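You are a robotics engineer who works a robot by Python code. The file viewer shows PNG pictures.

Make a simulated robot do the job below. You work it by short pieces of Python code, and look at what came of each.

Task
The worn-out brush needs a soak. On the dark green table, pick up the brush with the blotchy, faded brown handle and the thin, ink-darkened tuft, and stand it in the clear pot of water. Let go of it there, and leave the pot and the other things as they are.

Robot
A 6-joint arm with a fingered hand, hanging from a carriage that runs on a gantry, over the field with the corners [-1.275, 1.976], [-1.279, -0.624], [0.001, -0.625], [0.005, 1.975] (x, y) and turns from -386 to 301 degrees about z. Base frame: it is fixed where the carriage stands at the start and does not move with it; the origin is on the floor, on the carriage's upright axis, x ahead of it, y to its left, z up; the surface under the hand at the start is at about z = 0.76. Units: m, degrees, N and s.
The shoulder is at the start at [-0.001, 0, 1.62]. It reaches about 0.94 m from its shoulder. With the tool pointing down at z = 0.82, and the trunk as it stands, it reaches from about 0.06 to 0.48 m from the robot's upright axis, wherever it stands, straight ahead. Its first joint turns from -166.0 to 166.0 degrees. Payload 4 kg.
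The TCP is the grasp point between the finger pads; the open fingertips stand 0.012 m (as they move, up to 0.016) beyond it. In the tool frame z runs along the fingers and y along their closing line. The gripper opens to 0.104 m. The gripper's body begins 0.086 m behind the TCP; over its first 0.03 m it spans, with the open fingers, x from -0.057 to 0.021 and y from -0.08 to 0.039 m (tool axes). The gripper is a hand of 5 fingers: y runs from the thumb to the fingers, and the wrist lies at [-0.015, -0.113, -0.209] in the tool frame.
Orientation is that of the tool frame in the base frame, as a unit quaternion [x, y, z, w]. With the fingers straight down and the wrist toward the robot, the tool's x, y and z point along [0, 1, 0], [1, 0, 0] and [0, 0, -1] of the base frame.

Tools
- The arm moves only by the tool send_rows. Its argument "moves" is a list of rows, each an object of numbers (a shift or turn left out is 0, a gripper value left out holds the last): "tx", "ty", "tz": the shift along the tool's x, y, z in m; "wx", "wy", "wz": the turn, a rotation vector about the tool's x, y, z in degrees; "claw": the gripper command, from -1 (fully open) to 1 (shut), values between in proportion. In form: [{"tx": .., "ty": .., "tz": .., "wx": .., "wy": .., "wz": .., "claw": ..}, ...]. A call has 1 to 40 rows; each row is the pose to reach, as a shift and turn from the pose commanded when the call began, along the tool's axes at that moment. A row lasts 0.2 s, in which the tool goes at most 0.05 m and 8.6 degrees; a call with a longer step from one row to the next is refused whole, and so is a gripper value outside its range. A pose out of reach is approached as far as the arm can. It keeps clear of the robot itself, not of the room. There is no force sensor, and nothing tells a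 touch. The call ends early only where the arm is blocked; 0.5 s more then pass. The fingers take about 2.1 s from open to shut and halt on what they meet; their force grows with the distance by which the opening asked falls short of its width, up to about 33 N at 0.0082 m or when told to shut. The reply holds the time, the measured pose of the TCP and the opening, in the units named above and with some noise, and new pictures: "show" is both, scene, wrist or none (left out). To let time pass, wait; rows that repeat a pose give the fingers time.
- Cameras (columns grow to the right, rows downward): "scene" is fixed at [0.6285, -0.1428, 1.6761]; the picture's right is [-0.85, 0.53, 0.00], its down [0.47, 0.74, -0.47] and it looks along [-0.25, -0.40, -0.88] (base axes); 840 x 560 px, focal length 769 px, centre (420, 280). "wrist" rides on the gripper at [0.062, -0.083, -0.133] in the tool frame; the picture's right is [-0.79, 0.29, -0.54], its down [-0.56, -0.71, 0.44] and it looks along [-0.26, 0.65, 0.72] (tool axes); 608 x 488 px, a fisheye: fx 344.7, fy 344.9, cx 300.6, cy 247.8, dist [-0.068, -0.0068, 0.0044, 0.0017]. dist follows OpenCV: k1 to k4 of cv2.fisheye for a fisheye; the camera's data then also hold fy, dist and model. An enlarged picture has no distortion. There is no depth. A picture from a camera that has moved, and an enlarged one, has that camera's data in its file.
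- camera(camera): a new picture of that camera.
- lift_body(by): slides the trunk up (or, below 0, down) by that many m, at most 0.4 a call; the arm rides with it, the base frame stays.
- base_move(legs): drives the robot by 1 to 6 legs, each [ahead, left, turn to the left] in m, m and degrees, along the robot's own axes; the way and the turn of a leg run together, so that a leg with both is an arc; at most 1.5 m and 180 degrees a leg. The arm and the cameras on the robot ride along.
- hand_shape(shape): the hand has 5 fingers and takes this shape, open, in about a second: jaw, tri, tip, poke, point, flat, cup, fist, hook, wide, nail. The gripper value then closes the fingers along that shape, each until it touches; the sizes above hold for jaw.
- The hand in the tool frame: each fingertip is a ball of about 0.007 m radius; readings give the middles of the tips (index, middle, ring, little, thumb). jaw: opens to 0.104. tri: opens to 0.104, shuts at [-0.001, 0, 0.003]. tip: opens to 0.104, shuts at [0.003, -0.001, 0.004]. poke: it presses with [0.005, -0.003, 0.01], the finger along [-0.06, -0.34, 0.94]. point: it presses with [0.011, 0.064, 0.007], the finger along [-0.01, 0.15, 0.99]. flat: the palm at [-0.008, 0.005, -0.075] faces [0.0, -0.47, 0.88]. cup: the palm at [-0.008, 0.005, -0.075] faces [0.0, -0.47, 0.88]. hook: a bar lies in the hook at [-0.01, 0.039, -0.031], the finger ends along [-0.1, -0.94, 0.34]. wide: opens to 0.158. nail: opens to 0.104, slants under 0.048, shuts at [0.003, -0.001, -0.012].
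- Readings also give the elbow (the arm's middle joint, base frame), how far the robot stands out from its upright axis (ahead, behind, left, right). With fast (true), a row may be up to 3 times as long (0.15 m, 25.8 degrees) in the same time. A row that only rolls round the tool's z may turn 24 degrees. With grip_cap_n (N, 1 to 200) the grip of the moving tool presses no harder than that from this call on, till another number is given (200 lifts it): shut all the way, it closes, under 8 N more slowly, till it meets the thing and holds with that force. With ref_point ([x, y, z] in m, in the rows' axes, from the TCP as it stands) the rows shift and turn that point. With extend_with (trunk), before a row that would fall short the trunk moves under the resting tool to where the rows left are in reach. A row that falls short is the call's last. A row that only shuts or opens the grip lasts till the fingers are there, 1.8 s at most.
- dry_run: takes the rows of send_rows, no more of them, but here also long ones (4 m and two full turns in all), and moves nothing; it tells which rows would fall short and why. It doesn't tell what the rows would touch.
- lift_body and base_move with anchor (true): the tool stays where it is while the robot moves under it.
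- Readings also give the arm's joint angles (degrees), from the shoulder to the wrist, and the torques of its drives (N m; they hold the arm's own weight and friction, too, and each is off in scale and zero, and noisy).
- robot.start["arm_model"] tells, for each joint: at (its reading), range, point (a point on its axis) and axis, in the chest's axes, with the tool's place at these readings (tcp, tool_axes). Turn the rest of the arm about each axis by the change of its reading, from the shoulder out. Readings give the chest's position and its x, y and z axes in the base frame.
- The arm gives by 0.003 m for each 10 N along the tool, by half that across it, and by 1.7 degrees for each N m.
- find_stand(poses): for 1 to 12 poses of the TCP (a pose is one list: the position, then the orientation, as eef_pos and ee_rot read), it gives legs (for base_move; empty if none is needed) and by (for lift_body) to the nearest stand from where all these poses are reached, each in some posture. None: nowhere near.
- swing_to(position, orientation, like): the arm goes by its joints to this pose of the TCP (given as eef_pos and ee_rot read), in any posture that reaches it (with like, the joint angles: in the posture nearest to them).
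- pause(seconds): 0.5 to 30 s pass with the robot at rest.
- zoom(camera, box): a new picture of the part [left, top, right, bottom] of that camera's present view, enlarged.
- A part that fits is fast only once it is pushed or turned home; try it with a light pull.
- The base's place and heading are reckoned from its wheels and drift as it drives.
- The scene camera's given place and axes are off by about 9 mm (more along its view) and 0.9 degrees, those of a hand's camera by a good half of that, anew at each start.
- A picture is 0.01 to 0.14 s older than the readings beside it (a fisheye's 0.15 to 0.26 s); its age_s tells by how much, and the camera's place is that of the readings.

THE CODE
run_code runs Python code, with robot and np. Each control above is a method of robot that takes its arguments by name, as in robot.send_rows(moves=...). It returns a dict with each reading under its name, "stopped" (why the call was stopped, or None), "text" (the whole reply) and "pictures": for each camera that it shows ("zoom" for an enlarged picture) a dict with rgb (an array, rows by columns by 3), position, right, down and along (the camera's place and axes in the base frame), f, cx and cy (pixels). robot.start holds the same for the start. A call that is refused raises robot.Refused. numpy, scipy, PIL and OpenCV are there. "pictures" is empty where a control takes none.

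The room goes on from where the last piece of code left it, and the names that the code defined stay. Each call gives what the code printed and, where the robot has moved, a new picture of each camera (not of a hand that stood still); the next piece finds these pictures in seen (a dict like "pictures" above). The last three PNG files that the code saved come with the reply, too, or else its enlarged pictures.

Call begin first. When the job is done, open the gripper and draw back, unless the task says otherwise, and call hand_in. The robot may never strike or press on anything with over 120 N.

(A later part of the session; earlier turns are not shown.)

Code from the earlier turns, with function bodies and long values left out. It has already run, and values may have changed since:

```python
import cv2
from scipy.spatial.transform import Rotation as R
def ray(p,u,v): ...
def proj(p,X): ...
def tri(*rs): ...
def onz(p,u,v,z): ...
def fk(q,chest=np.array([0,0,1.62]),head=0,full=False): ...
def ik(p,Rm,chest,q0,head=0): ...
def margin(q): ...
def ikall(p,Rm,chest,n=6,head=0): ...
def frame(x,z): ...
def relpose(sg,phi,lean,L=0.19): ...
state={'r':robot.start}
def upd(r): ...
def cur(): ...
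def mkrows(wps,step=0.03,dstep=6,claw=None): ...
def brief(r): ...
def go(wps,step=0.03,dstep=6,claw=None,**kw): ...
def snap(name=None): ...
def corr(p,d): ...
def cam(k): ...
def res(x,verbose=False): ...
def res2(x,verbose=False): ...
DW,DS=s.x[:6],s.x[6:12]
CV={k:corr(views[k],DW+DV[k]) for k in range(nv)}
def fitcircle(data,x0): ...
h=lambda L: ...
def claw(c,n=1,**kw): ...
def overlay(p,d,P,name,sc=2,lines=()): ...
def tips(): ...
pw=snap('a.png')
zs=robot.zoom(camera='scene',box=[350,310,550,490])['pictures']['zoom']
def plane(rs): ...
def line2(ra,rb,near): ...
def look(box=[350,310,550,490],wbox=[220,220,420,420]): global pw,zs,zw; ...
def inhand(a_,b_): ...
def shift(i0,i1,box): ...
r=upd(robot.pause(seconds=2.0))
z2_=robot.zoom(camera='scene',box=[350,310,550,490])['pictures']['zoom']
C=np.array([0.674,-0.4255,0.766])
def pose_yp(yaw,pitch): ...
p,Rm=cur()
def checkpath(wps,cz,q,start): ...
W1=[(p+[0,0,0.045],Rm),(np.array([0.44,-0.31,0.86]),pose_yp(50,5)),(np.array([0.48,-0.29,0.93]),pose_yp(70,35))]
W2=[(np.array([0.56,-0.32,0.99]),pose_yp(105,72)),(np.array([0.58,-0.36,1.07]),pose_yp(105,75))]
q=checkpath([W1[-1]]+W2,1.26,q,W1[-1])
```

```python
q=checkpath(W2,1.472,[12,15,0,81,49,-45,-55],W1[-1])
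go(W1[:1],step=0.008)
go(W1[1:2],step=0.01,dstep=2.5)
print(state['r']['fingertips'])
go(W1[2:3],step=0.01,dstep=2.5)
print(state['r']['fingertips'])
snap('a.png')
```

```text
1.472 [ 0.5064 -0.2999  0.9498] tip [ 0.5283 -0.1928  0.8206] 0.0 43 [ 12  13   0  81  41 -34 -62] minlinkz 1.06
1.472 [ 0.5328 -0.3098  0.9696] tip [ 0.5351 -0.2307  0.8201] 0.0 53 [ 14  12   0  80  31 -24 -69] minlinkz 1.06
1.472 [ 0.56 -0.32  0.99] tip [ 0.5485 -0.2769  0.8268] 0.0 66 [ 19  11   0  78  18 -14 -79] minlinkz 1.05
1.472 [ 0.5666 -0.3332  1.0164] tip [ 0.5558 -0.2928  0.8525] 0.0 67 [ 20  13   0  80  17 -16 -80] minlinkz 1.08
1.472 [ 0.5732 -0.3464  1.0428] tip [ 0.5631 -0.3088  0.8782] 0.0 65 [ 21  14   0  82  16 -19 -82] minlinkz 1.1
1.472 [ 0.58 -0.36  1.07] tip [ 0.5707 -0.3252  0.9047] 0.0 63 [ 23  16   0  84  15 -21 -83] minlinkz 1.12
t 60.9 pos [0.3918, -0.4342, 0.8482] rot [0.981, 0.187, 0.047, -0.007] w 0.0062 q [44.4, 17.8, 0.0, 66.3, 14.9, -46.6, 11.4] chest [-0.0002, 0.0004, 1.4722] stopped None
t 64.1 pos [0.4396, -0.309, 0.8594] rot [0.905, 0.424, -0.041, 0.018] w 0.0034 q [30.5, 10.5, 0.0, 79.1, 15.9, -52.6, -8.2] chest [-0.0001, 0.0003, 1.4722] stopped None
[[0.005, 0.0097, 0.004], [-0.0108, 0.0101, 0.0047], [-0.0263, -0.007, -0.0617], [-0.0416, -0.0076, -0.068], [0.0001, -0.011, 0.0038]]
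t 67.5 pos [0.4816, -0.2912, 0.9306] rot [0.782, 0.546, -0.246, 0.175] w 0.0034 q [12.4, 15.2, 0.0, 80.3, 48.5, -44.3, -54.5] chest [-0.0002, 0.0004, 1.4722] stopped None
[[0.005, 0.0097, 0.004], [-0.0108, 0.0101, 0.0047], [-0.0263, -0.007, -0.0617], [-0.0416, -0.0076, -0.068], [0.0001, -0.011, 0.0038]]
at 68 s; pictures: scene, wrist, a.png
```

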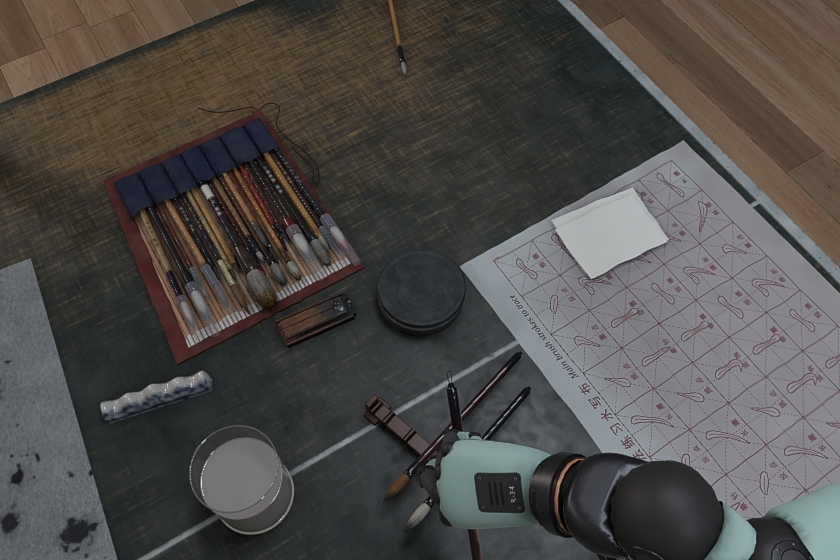

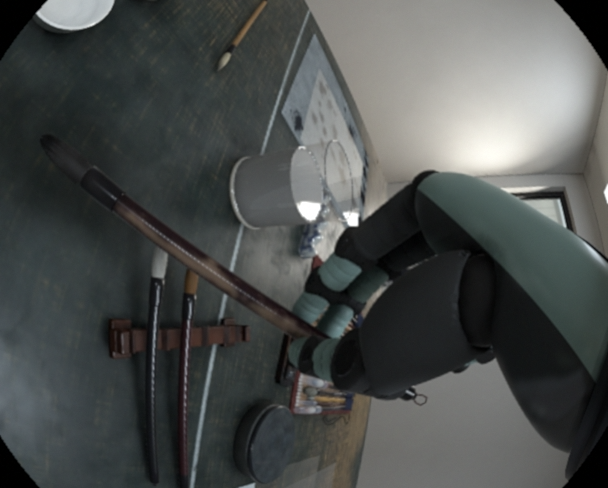

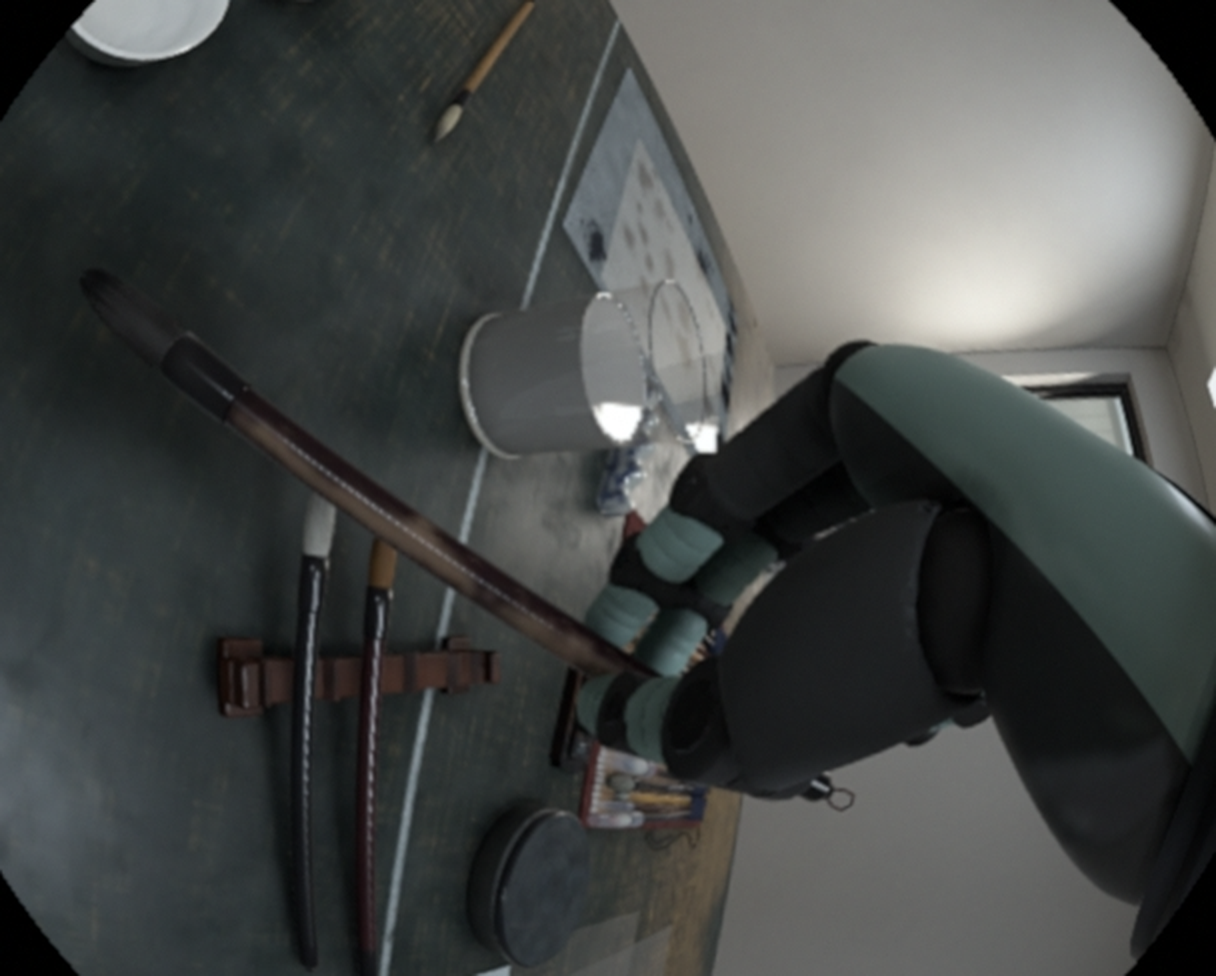

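```python
go([(np.array([0.59,-0.29,1.0]),pose_yp(105,72))],step=0.01,dstep=2.5)
print(state['r']['fingertips'])
snap('a.png')
r=upd(robot.lift_body(by=-0.2,anchor=True));brief(r);print(r['fingertips'],r['elbow'])
snap('b.png')
```

```text
t 72.5 pos [0.5888, -0.289, 0.9992] rot [0.493, 0.645, -0.356, 0.464] w 0.005 q [13.2, 14.6, 0.0, 75.6, 23.2, -14.9, -78.8] chest [-0.0002, 0.0004, 1.4722] stopped None
[[0.0059, 0.0114, 0.0045], [-0.0108, 0.0101, 0.0047], [-0.0263, -0.007, -0.0617], [-0.0416, -0.0076, -0.068], [0.0001, -0.0104, 0.003]]
t 76.5 pos [0.5884, -0.2891, 1.0006] rot [0.493, 0.644, -0.355, 0.464] w 0.0052 q [11.4, 21.5, 0.0, 103.5, 35.5, -45.3, -98.8] chest [-0.0018, 0.0005, 1.2705] stopped None
[[0.0059, 0.0114, 0.0045], [-0.0108, 0.0101, 0.0047], [-0.0263, -0.007, -0.0617], [-0.0416, -0.0076, -0.068], [0.0001, -0.0104, 0.003]] [0.1712, -0.0325, 0.936]
at 77 s; pictures: scene, wrist, a.png, b.png
```

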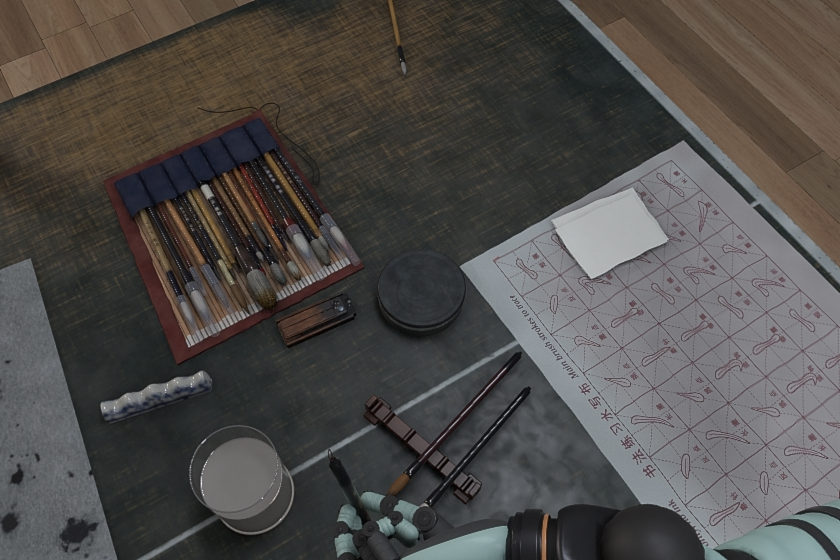

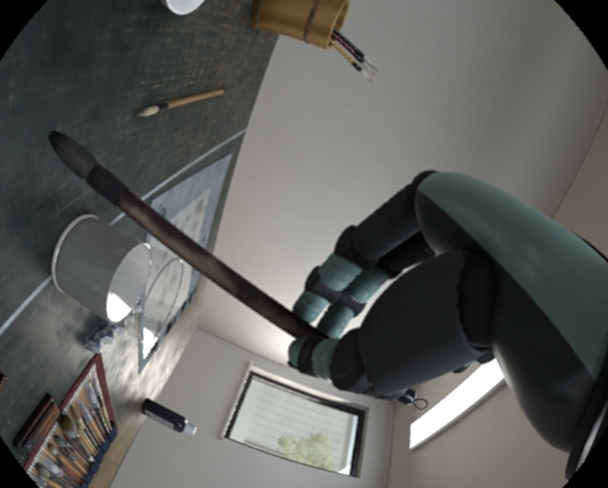

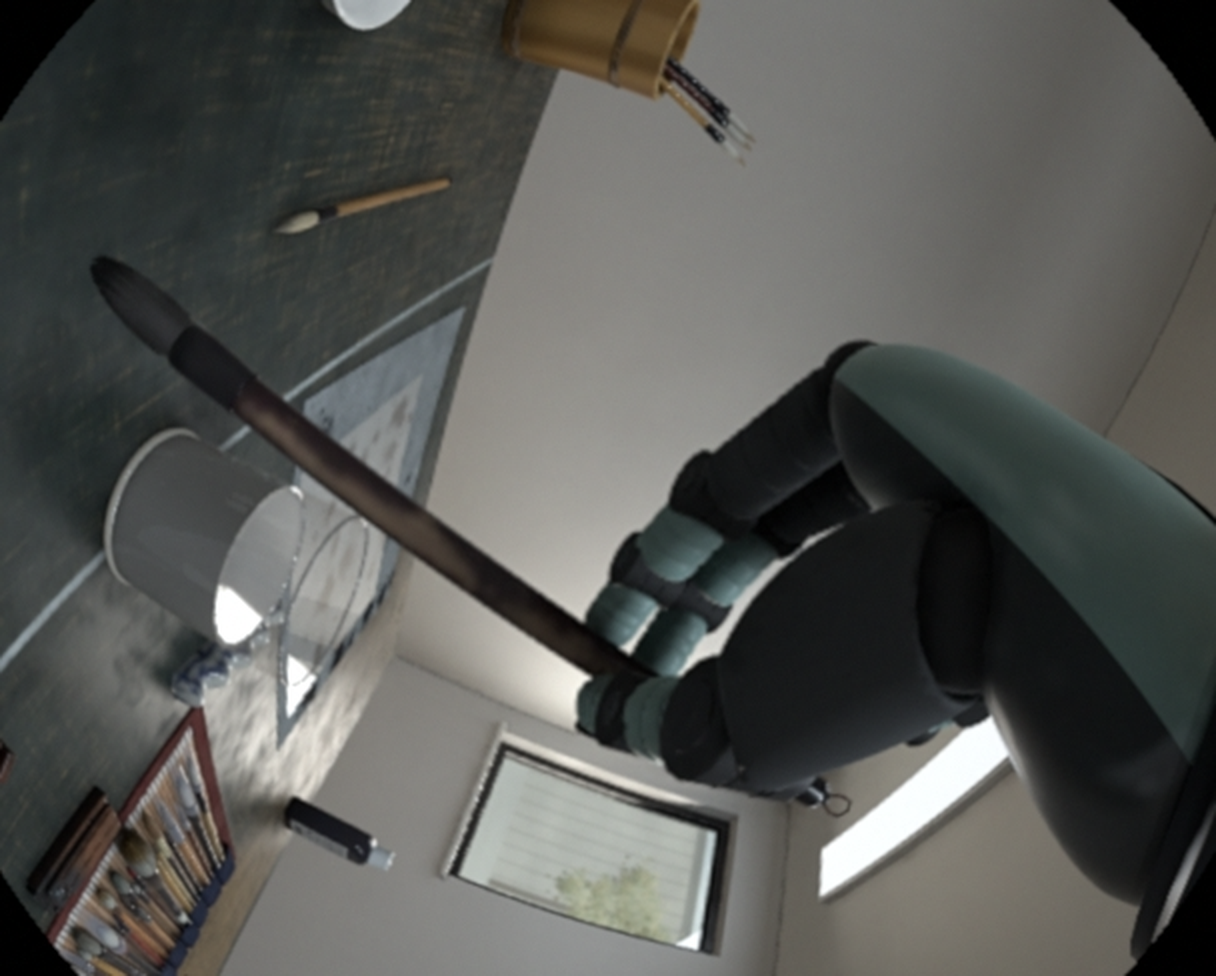

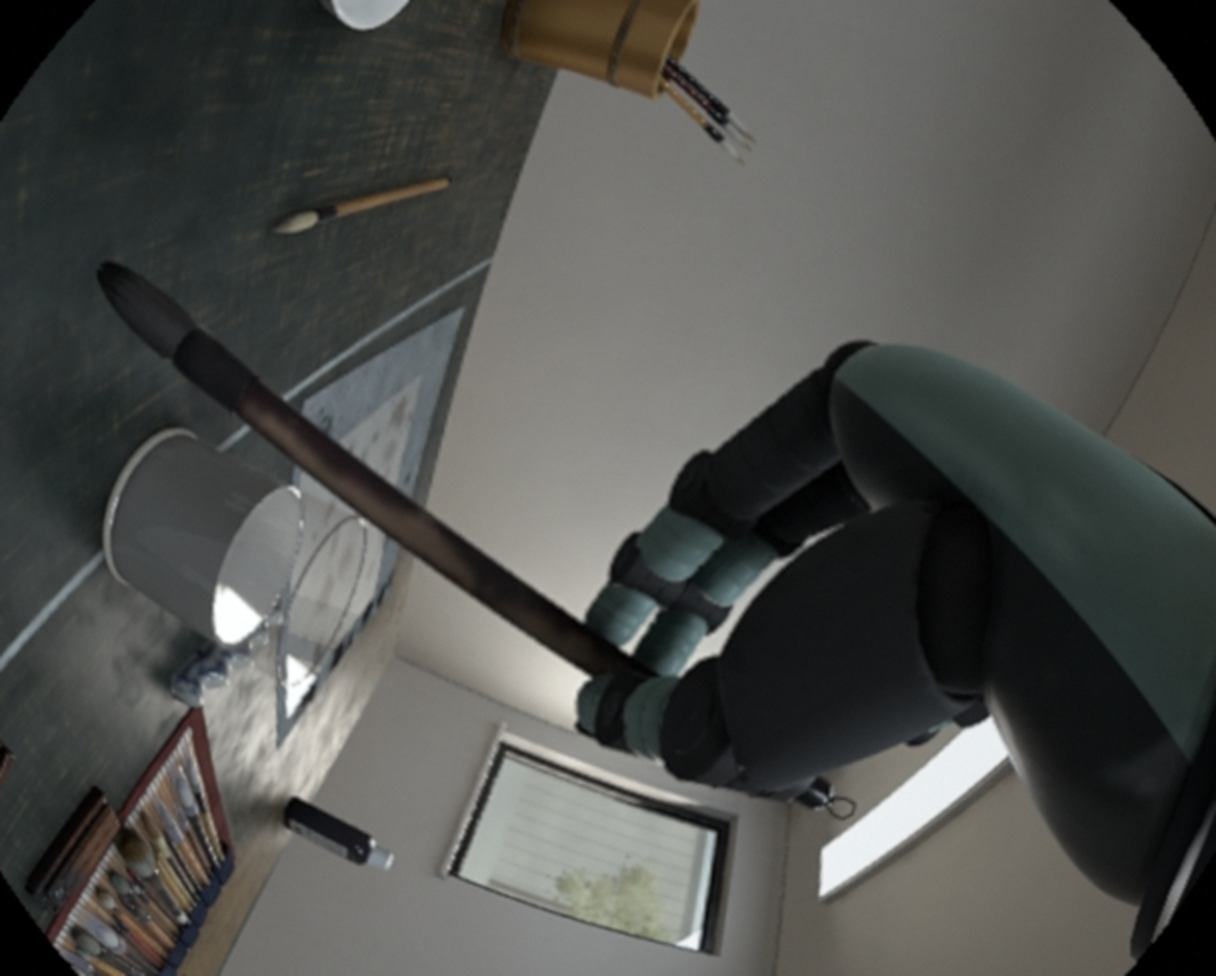

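```python
TIP=np.array([0.169,0.004,0.003])
YAW=105;hd=np.array([np.cos(np.radians(YAW)),np.sin(np.radians(YAW)),0])
def tp(off,z,pitch,side=0):
    Rm=pose_yp(YAW,pitch);t=np.array([C[0],C[1],z])+off*hd+side*np.array([hd[1],-hd[0],0])
    return t-Rm@TIP,Rm
p,Rm=cur()
go([(p+[0.01,-0.02,0.075],pose_yp(105,72)),tp(0,0.905,72)],step=0.011,dstep=2.5)
r=upd(robot.pause(seconds=0.5));brief(r);print(r['fingertips'])
look(box=[120,340,330,560],wbox=[0,60,260,320])
p,Rm=cur()
circ=[np.array([C[0]+0.045*np.cos(t),C[1]+0.045*np.sin(t),0.876]) for t in np.linspace(0,2*np.pi,16,endpoint=False)]
overlay(pw,DW,circ,'a.png',lines=[p+Rm@TIP]);overlay(zs,DS,circ,'b.png',sc=1,lines=[p+Rm@TIP])
```

```text
t 82.5 pos [0.6824, -0.4748, 1.0673] rot [0.49, 0.643, -0.358, 0.467] w 0.0052 q [30.2, 47.5, 0.0, 67.3, 7.9, -38.8, -82.5] chest [-0.0019, 0.0006, 1.2706] stopped None
t 83.0 pos [0.6827, -0.4753, 1.0675] rot [0.49, 0.643, -0.358, 0.467] w 0.0052 q [30.2, 47.5, 0.0, 67.2, 7.8, -38.7, -82.5] chest [-0.0018, 0.0005, 1.2706] stopped None
[[0.0059, 0.0114, 0.0045], [-0.0108, 0.0101, 0.0047], [-0.0263, -0.007, -0.0617], [-0.0416, -0.0076, -0.068], [0.0001, -0.0104, 0.003]]
at 83 s; pictures: scene, wrist, c.png, a.png, b.png
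```

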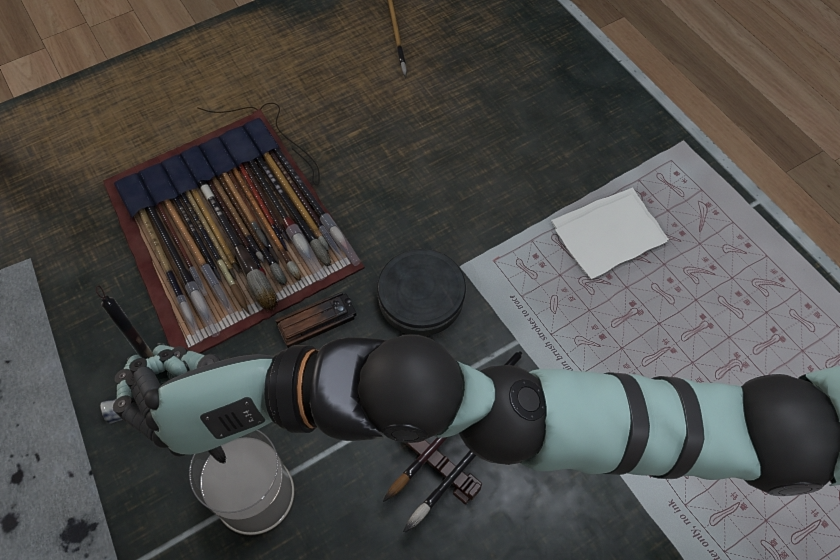

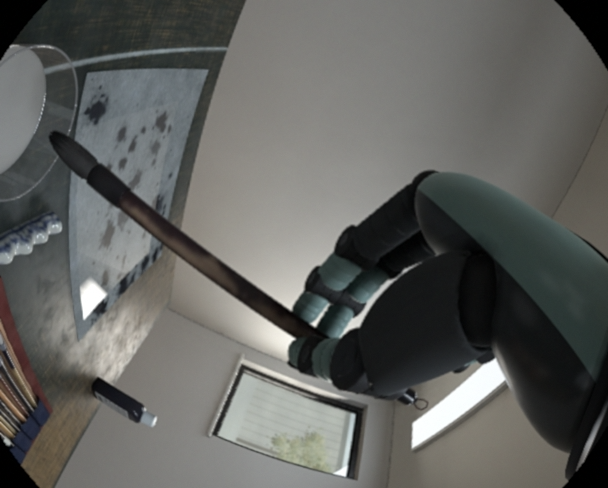

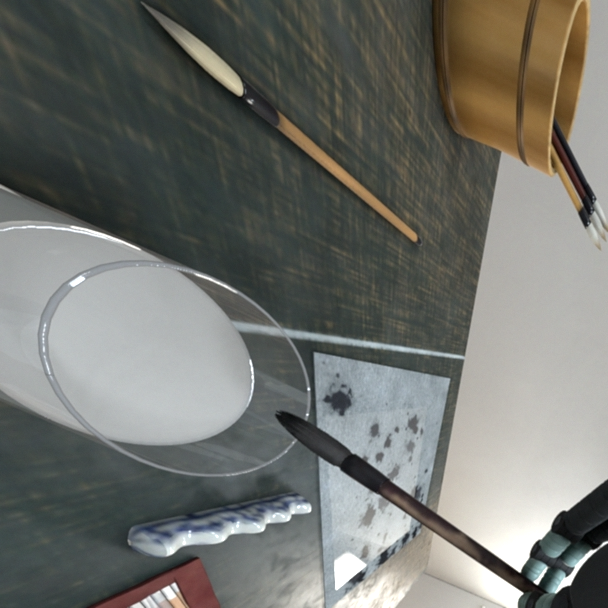

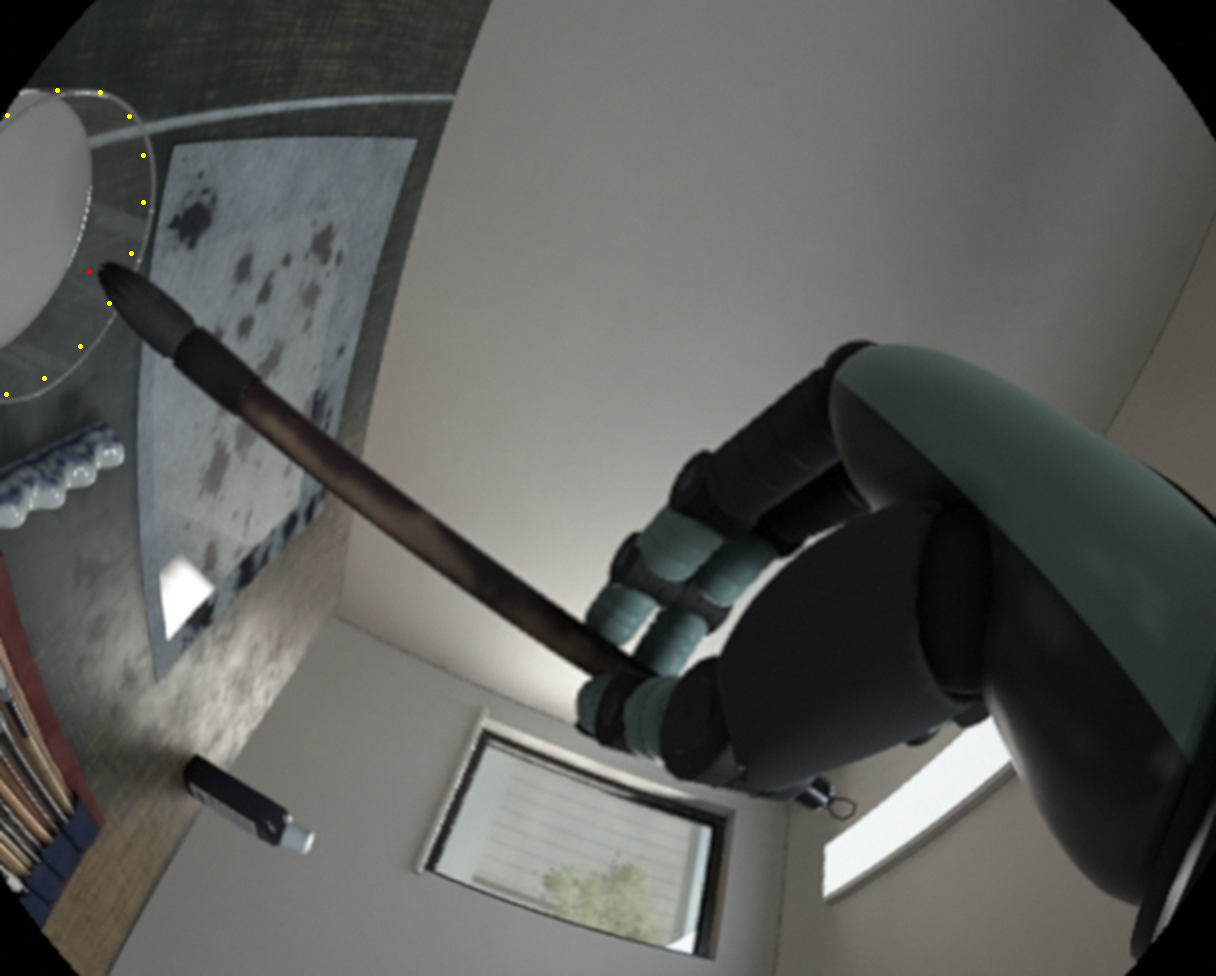

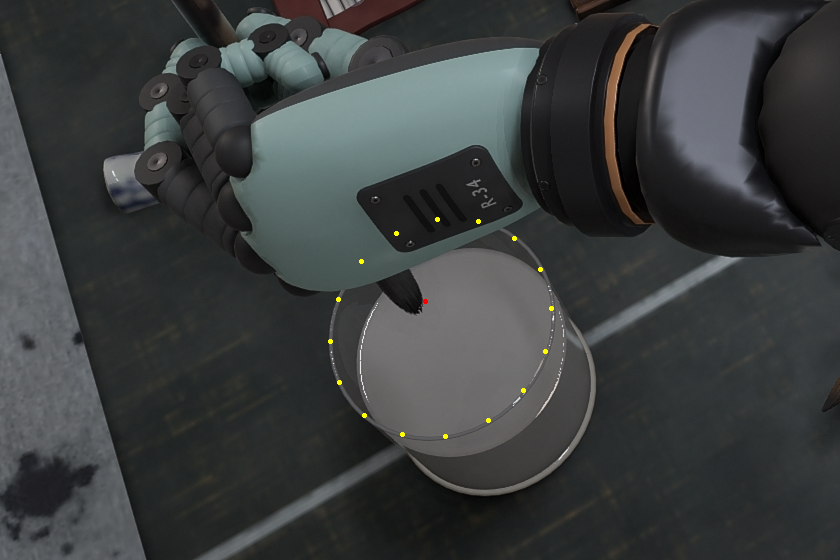

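```python
t=inhand((418,313),(103,268))
TIP=np.array([0.169,t[1],t[2]]);print(TIP)
go([tp(0.004,0.86,70),tp(0.016,0.80,65)],step=0.008,dstep=1.5)
r=upd(robot.pause(seconds=0.5));brief(r);print(r['fingertips'])
def potlook():
    look(box=[140,360,330,560],wbox=[0,170,340,480])
    p,Rm=cur();L=[p+Rm@(TIP*s+np.array([0,0,0.004])*(1-s)) for s in np.linspace(-0.45,1,9)]
    overlay(pw,DW,circ,'a.png',lines=L);overlay(zs,DS,circ,'b.png',sc=1,lines=L)
    print('tip',p+Rm@TIP)
potlook()
```

```text
[ 0.6774 -0.4257  0.9067] [0.0016, 0.0016] [0.1682 0.0084 0.0025]
[0.169  0.0084 0.0025]
t 87.0 pos [0.6802, -0.4788, 0.9543] rot [0.515, 0.666, -0.331, 0.427] w 0.0052 q [31.4, 45.6, 0.0, 54.5, 4.8, -29.6, -75.4] chest [-0.0018, 0.0005, 1.2706] stopped None
t 87.5 pos [0.6802, -0.4787, 0.9541] rot [0.515, 0.666, -0.331, 0.427] w 0.0052 q [31.4, 45.6, 0.0, 54.6, 4.7, -29.6, -75.4] chest [-0.0018, 0.0005, 1.2706] stopped None
[[0.0059, 0.0114, 0.0045], [-0.0108, 0.0101, 0.0047], [-0.0263, -0.007, -0.0617], [-0.0416, -0.0076, -0.068], [0.0001, -0.0104, 0.003]]
tip [ 0.6711 -0.4107  0.7994]
at 88 s; pictures: scene, wrist, c.png, a.png, b.png
```

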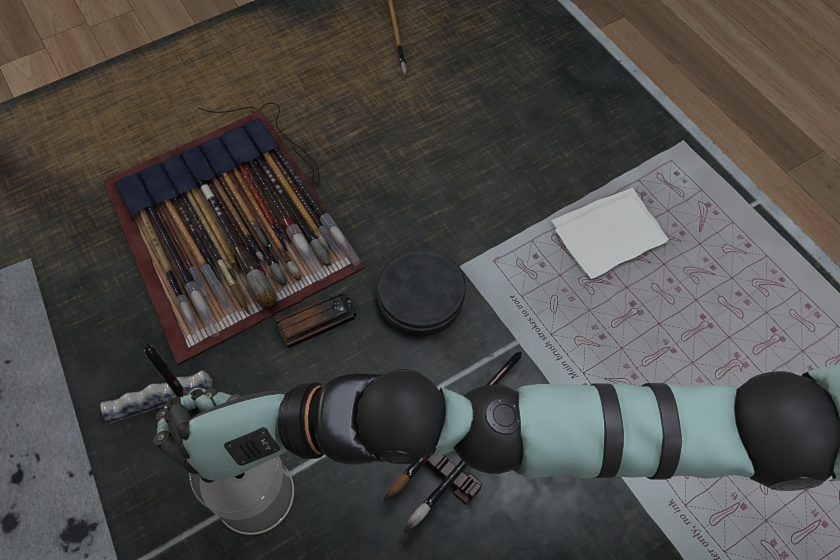

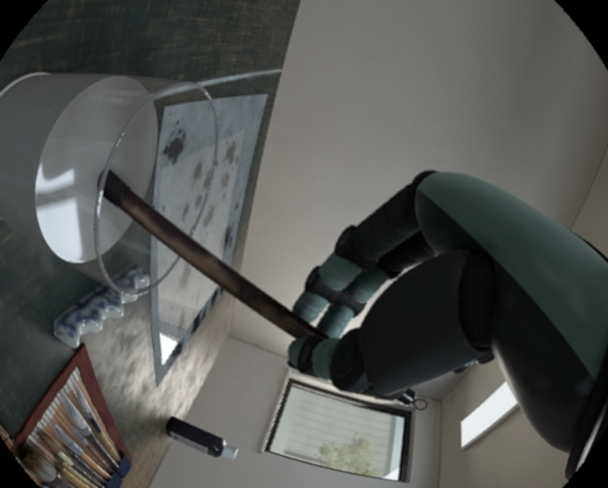

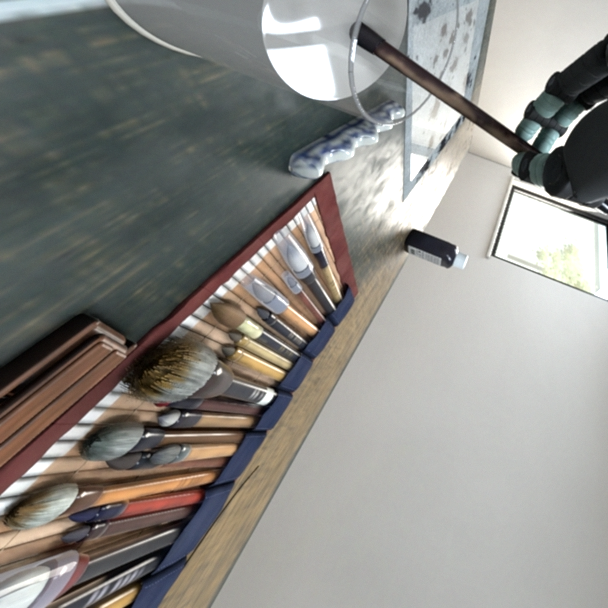

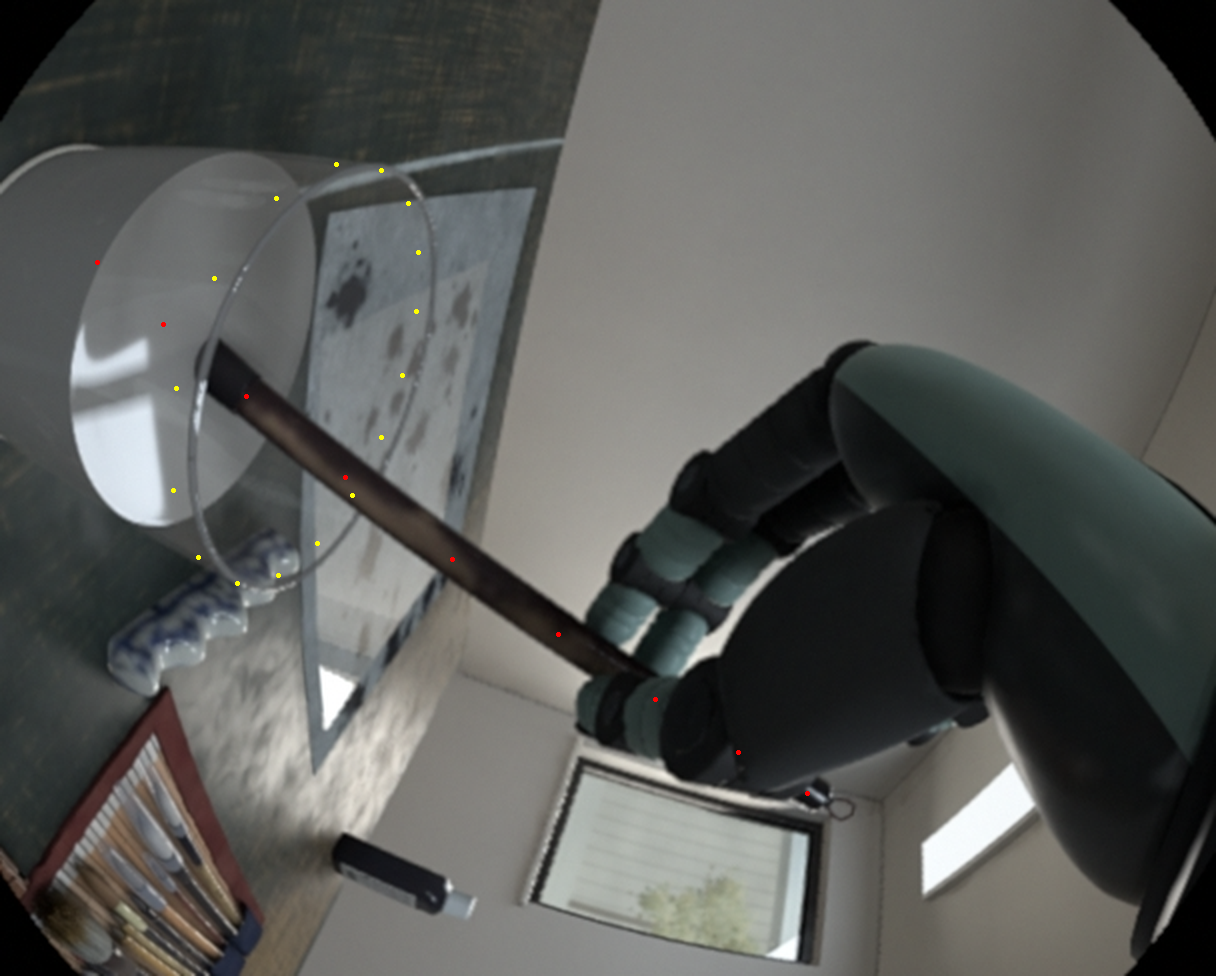

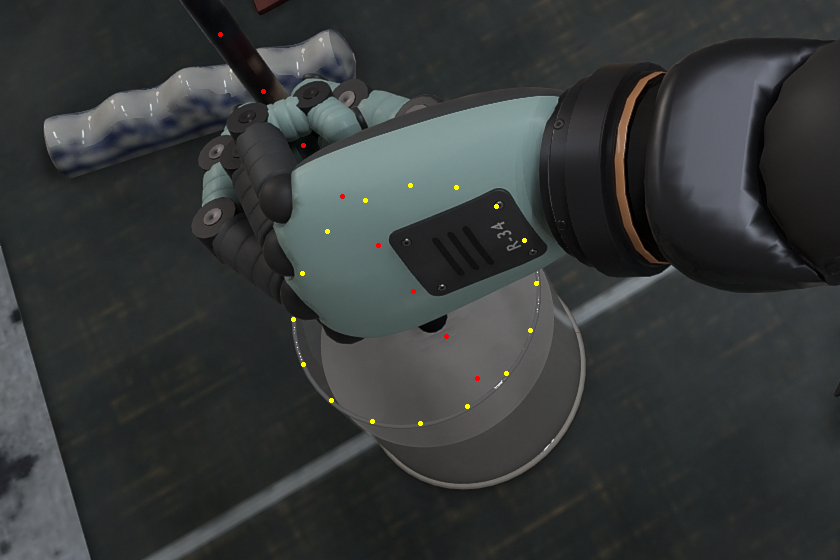

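```python
go([tp(0.026,0.775,62)],step=0.004,dstep=0.7)
r=upd(robot.pause(seconds=0.5));brief(r);print(r['fingertips'])
look(box=[140,360,330,560],wbox=[100,130,370,400])
p,Rm=cur();L=[p+Rm@(TIP*s+np.array([0,0,0.004])*(1-s)) for s in np.linspace(-0.45,1,9)]
overlay(pw,DW,circ,'a.png',lines=L);print(p+Rm@TIP)
```

```text
t 90.0 pos [0.6797, -0.4761, 0.9238] rot [0.522, 0.68, -0.313, 0.408] w 0.0052 q [32.3, 45.9, 0.0, 50.7, 2.3, -28.6, -72.3] chest [-0.0019, 0.0006, 1.2706] stopped None
t 90.5 pos [0.6799, -0.4763, 0.9241] rot [0.522, 0.68, -0.313, 0.409] w 0.0052 q [32.3, 45.9, 0.0, 50.7, 2.3, -28.6, -72.3] chest [-0.0018, 0.0005, 1.2706] stopped None
[[0.0059, 0.0114, 0.0045], [-0.0108, 0.0101, 0.0047], [-0.0263, -0.007, -0.0617], [-0.0416, -0.0076, -0.068], [0.0001, -0.0104, 0.003]]
[ 0.6682 -0.3996  0.7737]
at 91 s; pictures: scene, wrist, b.png, c.png, a.png
```

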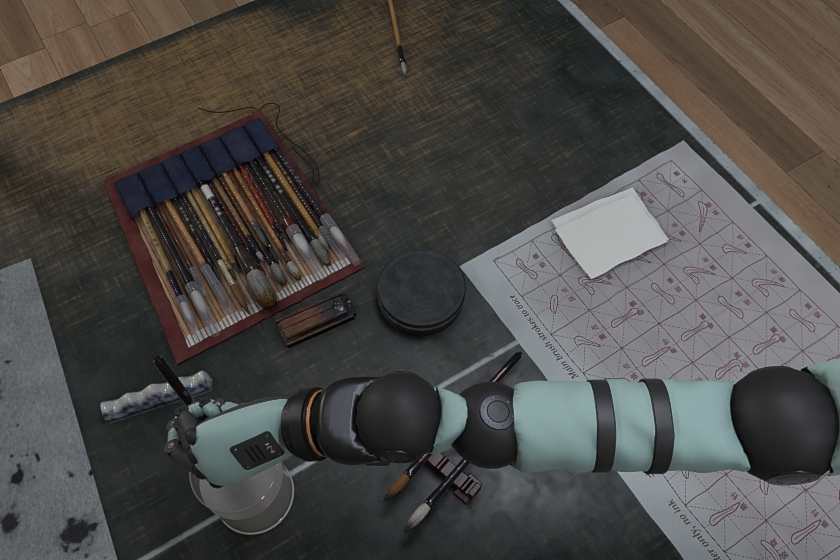

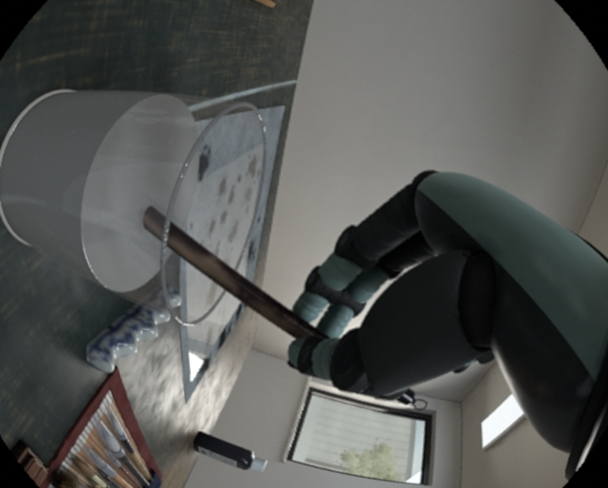

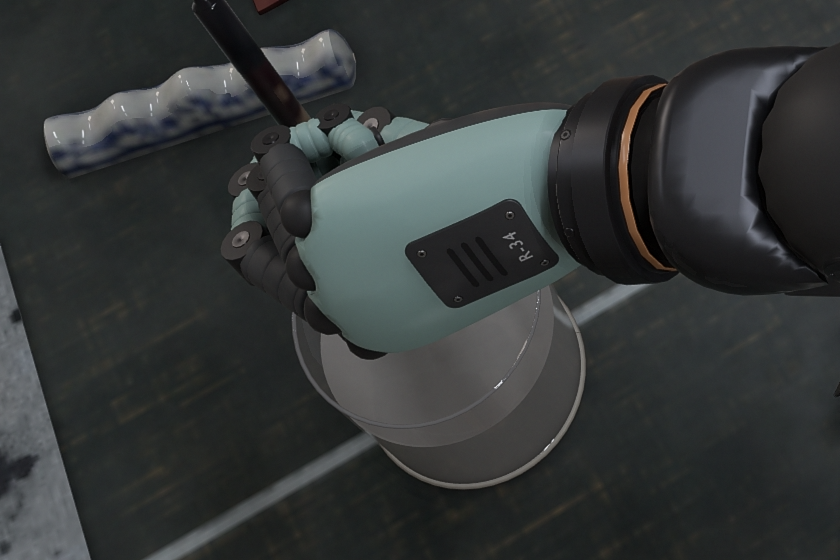

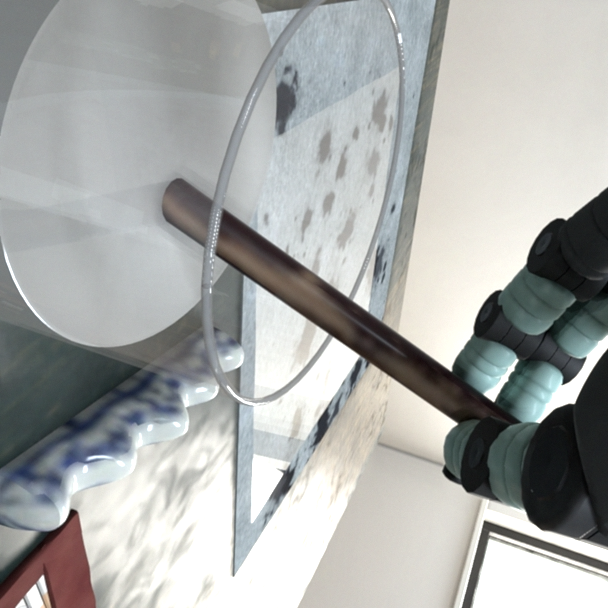

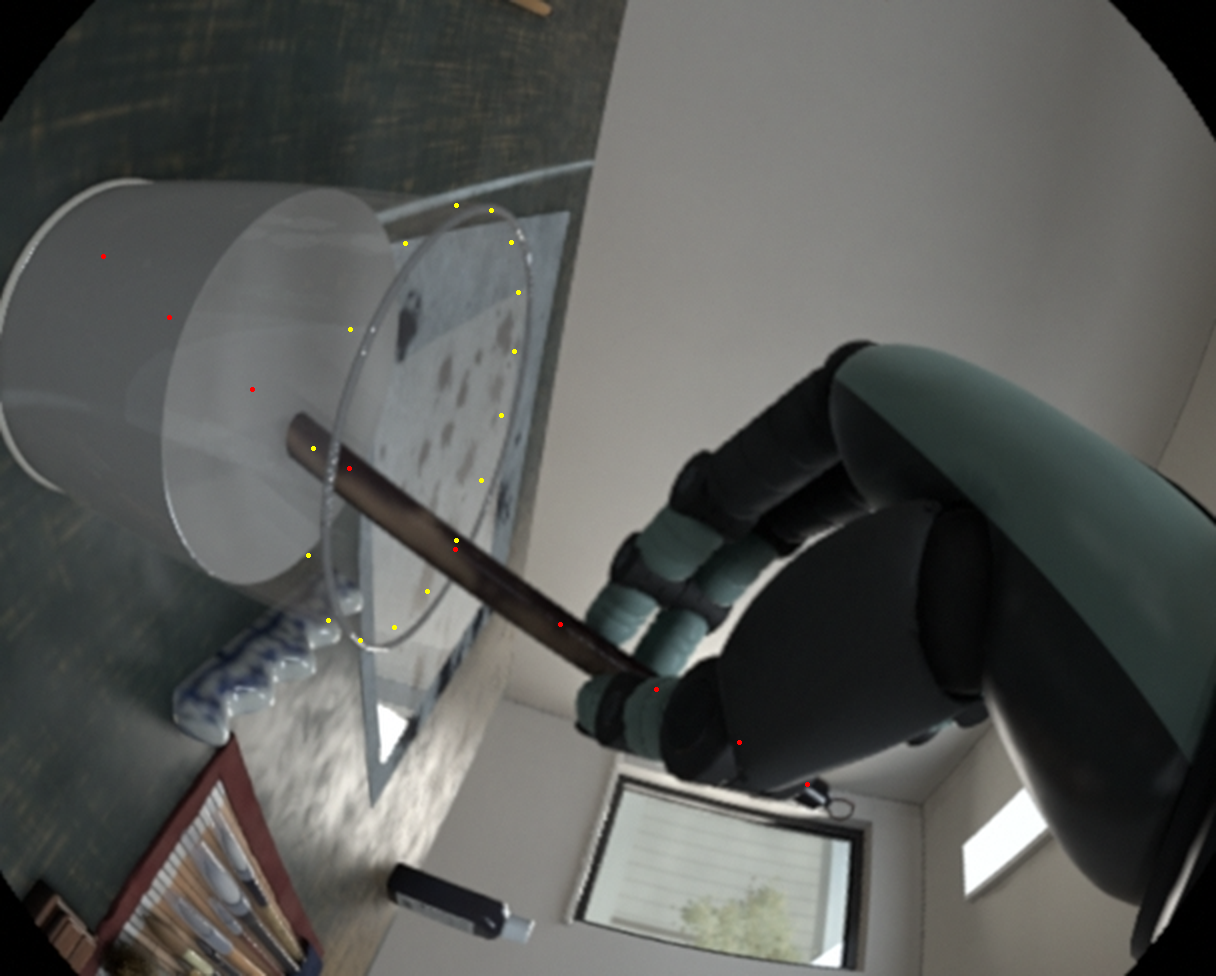

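```python
go([tp(0.026,0.772,60.7)],step=0.0015,dstep=0.5)
r=upd(robot.pause(seconds=0.5));brief(r)
for c in (0.88,0.80,0.72,0.6,0.45):
    claw(c,2)
r=upd(robot.pause(seconds=1.5));brief(r)
look(box=[120,330,330,560],wbox=[150,170,450,450])
```

```text
t 92.1 pos [0.6799, -0.4802, 0.9212] rot [0.528, 0.684, -0.305, 0.4] w 0.0052 q [32.8, 47.0, 0.0, 48.8, 1.3, -28.9, -71.1] chest [-0.0017, 0.0003, 1.2706] stopped None
t 92.6 pos [0.6797, -0.48, 0.9209] rot [0.527, 0.685, -0.305, 0.4] w 0.0052 q [32.9, 47.0, 0.0, 48.8, 1.3, -28.8, -71.1] chest [-0.0018, 0.0005, 1.2706] stopped None
claw 0.88 w 0.0051 [[0.0065, 0.0111, 0.0045], [-0.0103, 0.0101, 0.0047], [-0.0263, -0.007, -0.0617], [-0.0416, -0.0076, -0.068], [-0.0002, -0.0119, 0.0039]] None
claw 0.8 w 0.0124 [[0.0066, 0.0127, 0.0042], [-0.0099, 0.0129, 0.0041], [-0.0256, -0.0068, -0.0579], [-0.0414, -0.0093, -0.0641], [-0.0007, -0.0137, 0.0037]] None
claw 0.72 w 0.0159 [[0.0075, 0.0142, 0.0043], [-0.0096, 0.0137, 0.0045], [-0.0258, -0.0068, -0.056], [-0.0422, -0.0097, -0.0622], [0.0005, -0.0156, 0.0033]] None
claw 0.6 w 0.0216 [[0.0064, 0.0174, 0.0044], [-0.0099, 0.0174, 0.0038], [-0.0258, -0.0068, -0.056], [-0.0422, -0.0097, -0.0622], [-0.0001, -0.0182, 0.0032]] None
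claw 0.45 w 0.029 [[0.0073, 0.0206, 0.0048], [-0.0102, 0.0213, 0.0041], [-0.0258, -0.0068, -0.056], [-0.0422, -0.0097, -0.0622], [-0.0007, -0.0221, 0.0013]] None
t 98.0 pos [0.6798, -0.48, 0.921] rot [0.527, 0.685, -0.305, 0.4] w 0.029 q [32.8, 47.0, 0.0, 48.8, 1.3, -28.8, -71.1] chest [-0.0018, 0.0005, 1.2706] stopped None
at 99 s; pictures: scene, wrist, a.png, b.png, c.png
```

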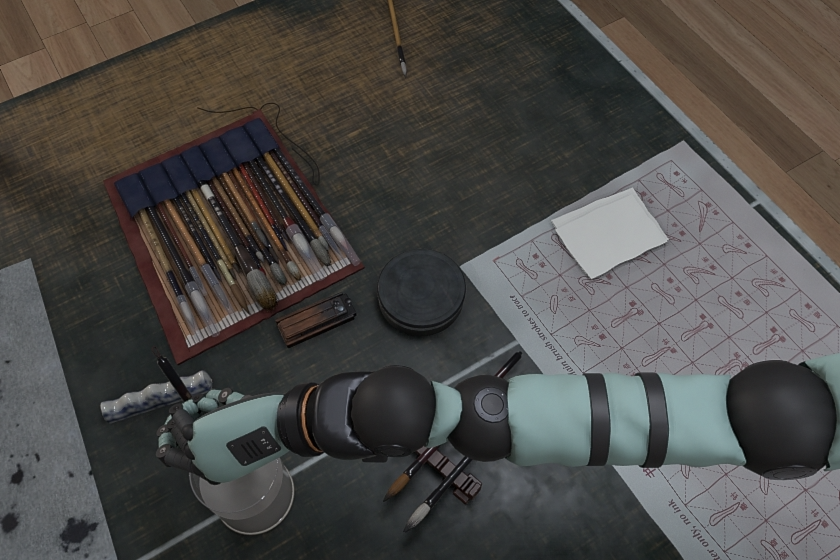

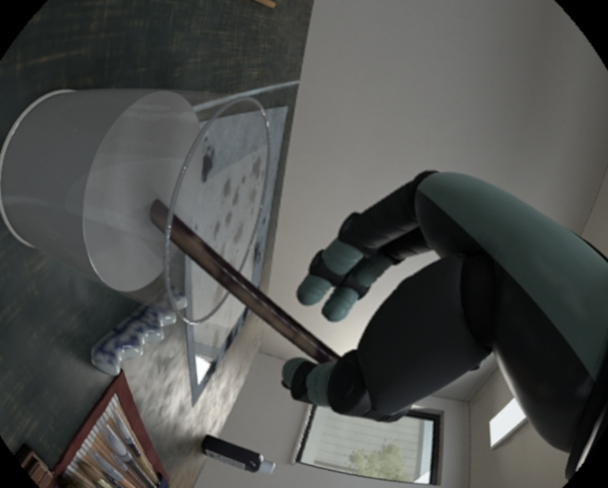

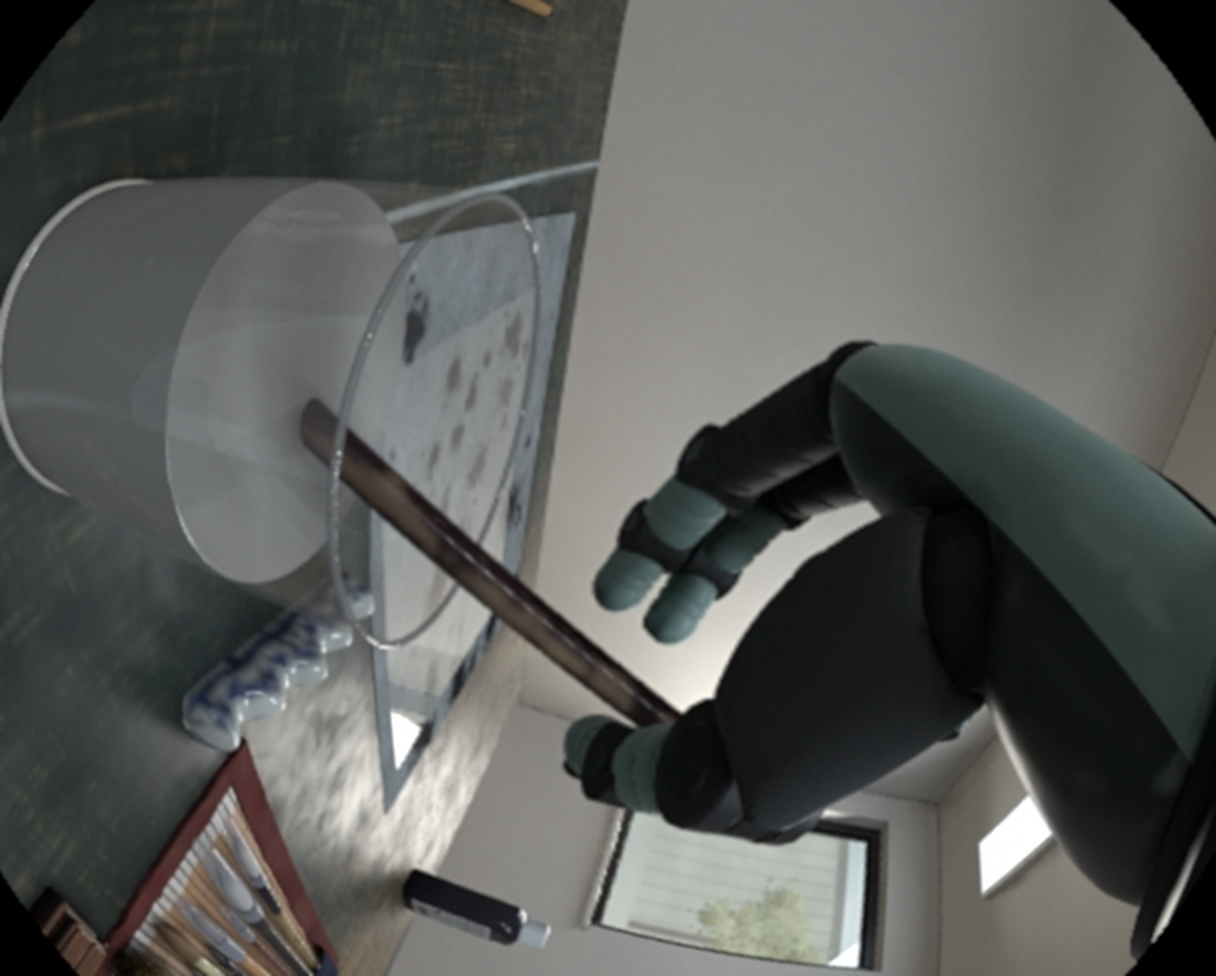

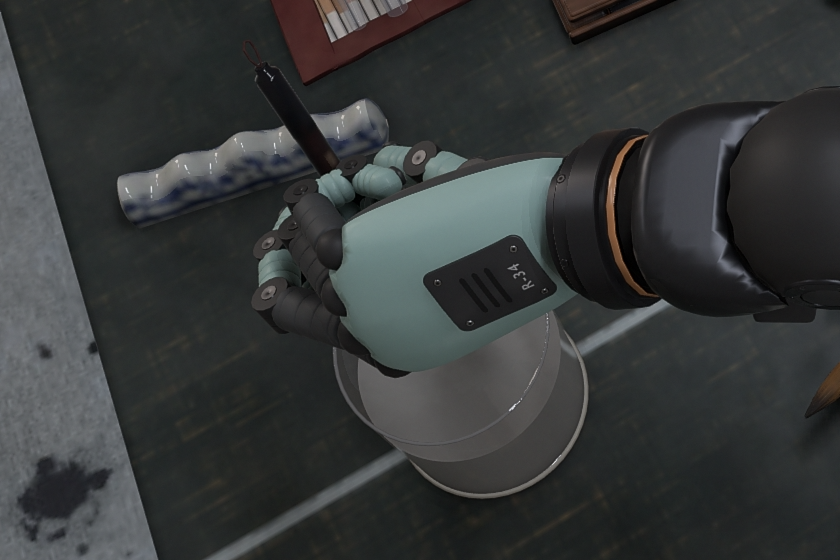

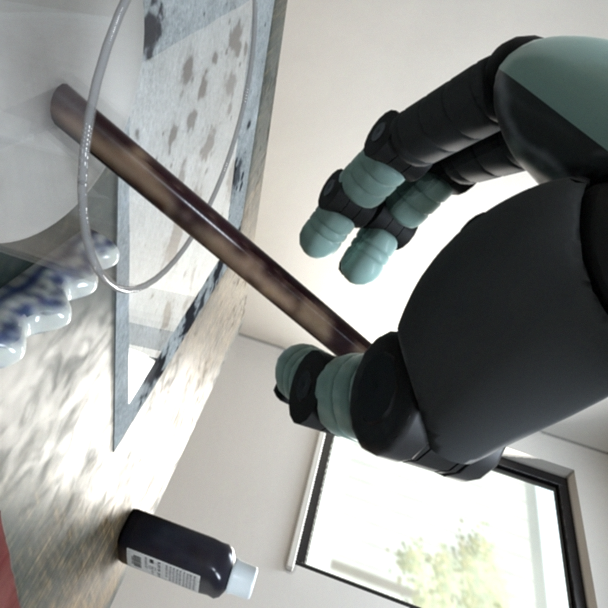

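```python
claw(0.15,2)
p,Rm=cur()
go([(p-0.03*Rm[:,2]+[0,0,0.005],Rm)],step=0.005)
snap('a.png')
p,Rm=cur()
go([(p-0.07*Rm[:,2]+[0,0,0.03],Rm)],step=0.012)
r=upd(robot.pause(seconds=1.0));brief(r)
snap('b.png')
```

```text
claw 0.15 w 0.044 [[0.008, 0.0286, 0.0041], [-0.0101, 0.0292, 0.004], [-0.0258, -0.0068, -0.056], [-0.0422, -0.0097, -0.0622], [-0.0005, -0.0305, 0.0031]] None
t 101.4 pos [0.6715, -0.4565, 0.9413] rot [0.527, 0.685, -0.305, 0.4] w 0.044 q [31.0, 42.9, 0.0, 60.1, 3.4, -36.0, -71.8] chest [-0.0018, 0.0005, 1.2706] stopped None
t 103.9 pos [0.6571, -0.3981, 1.0058] rot [0.527, 0.685, -0.305, 0.4] w 0.044 q [25.4, 38.6, 0.0, 79.9, 12.6, -51.1, -77.5] chest [-0.0018, 0.0005, 1.2706] stopped None
t 104.9 pos [0.657, -0.398, 1.0057] rot [0.527, 0.685, -0.305, 0.4] w 0.044 q [25.4, 38.6, 0.0, 80.0, 12.7, -51.1, -77.5] chest [-0.0018, 0.0005, 1.2706] stopped None
at 105 s; pictures: scene, wrist, a.png, b.png
```

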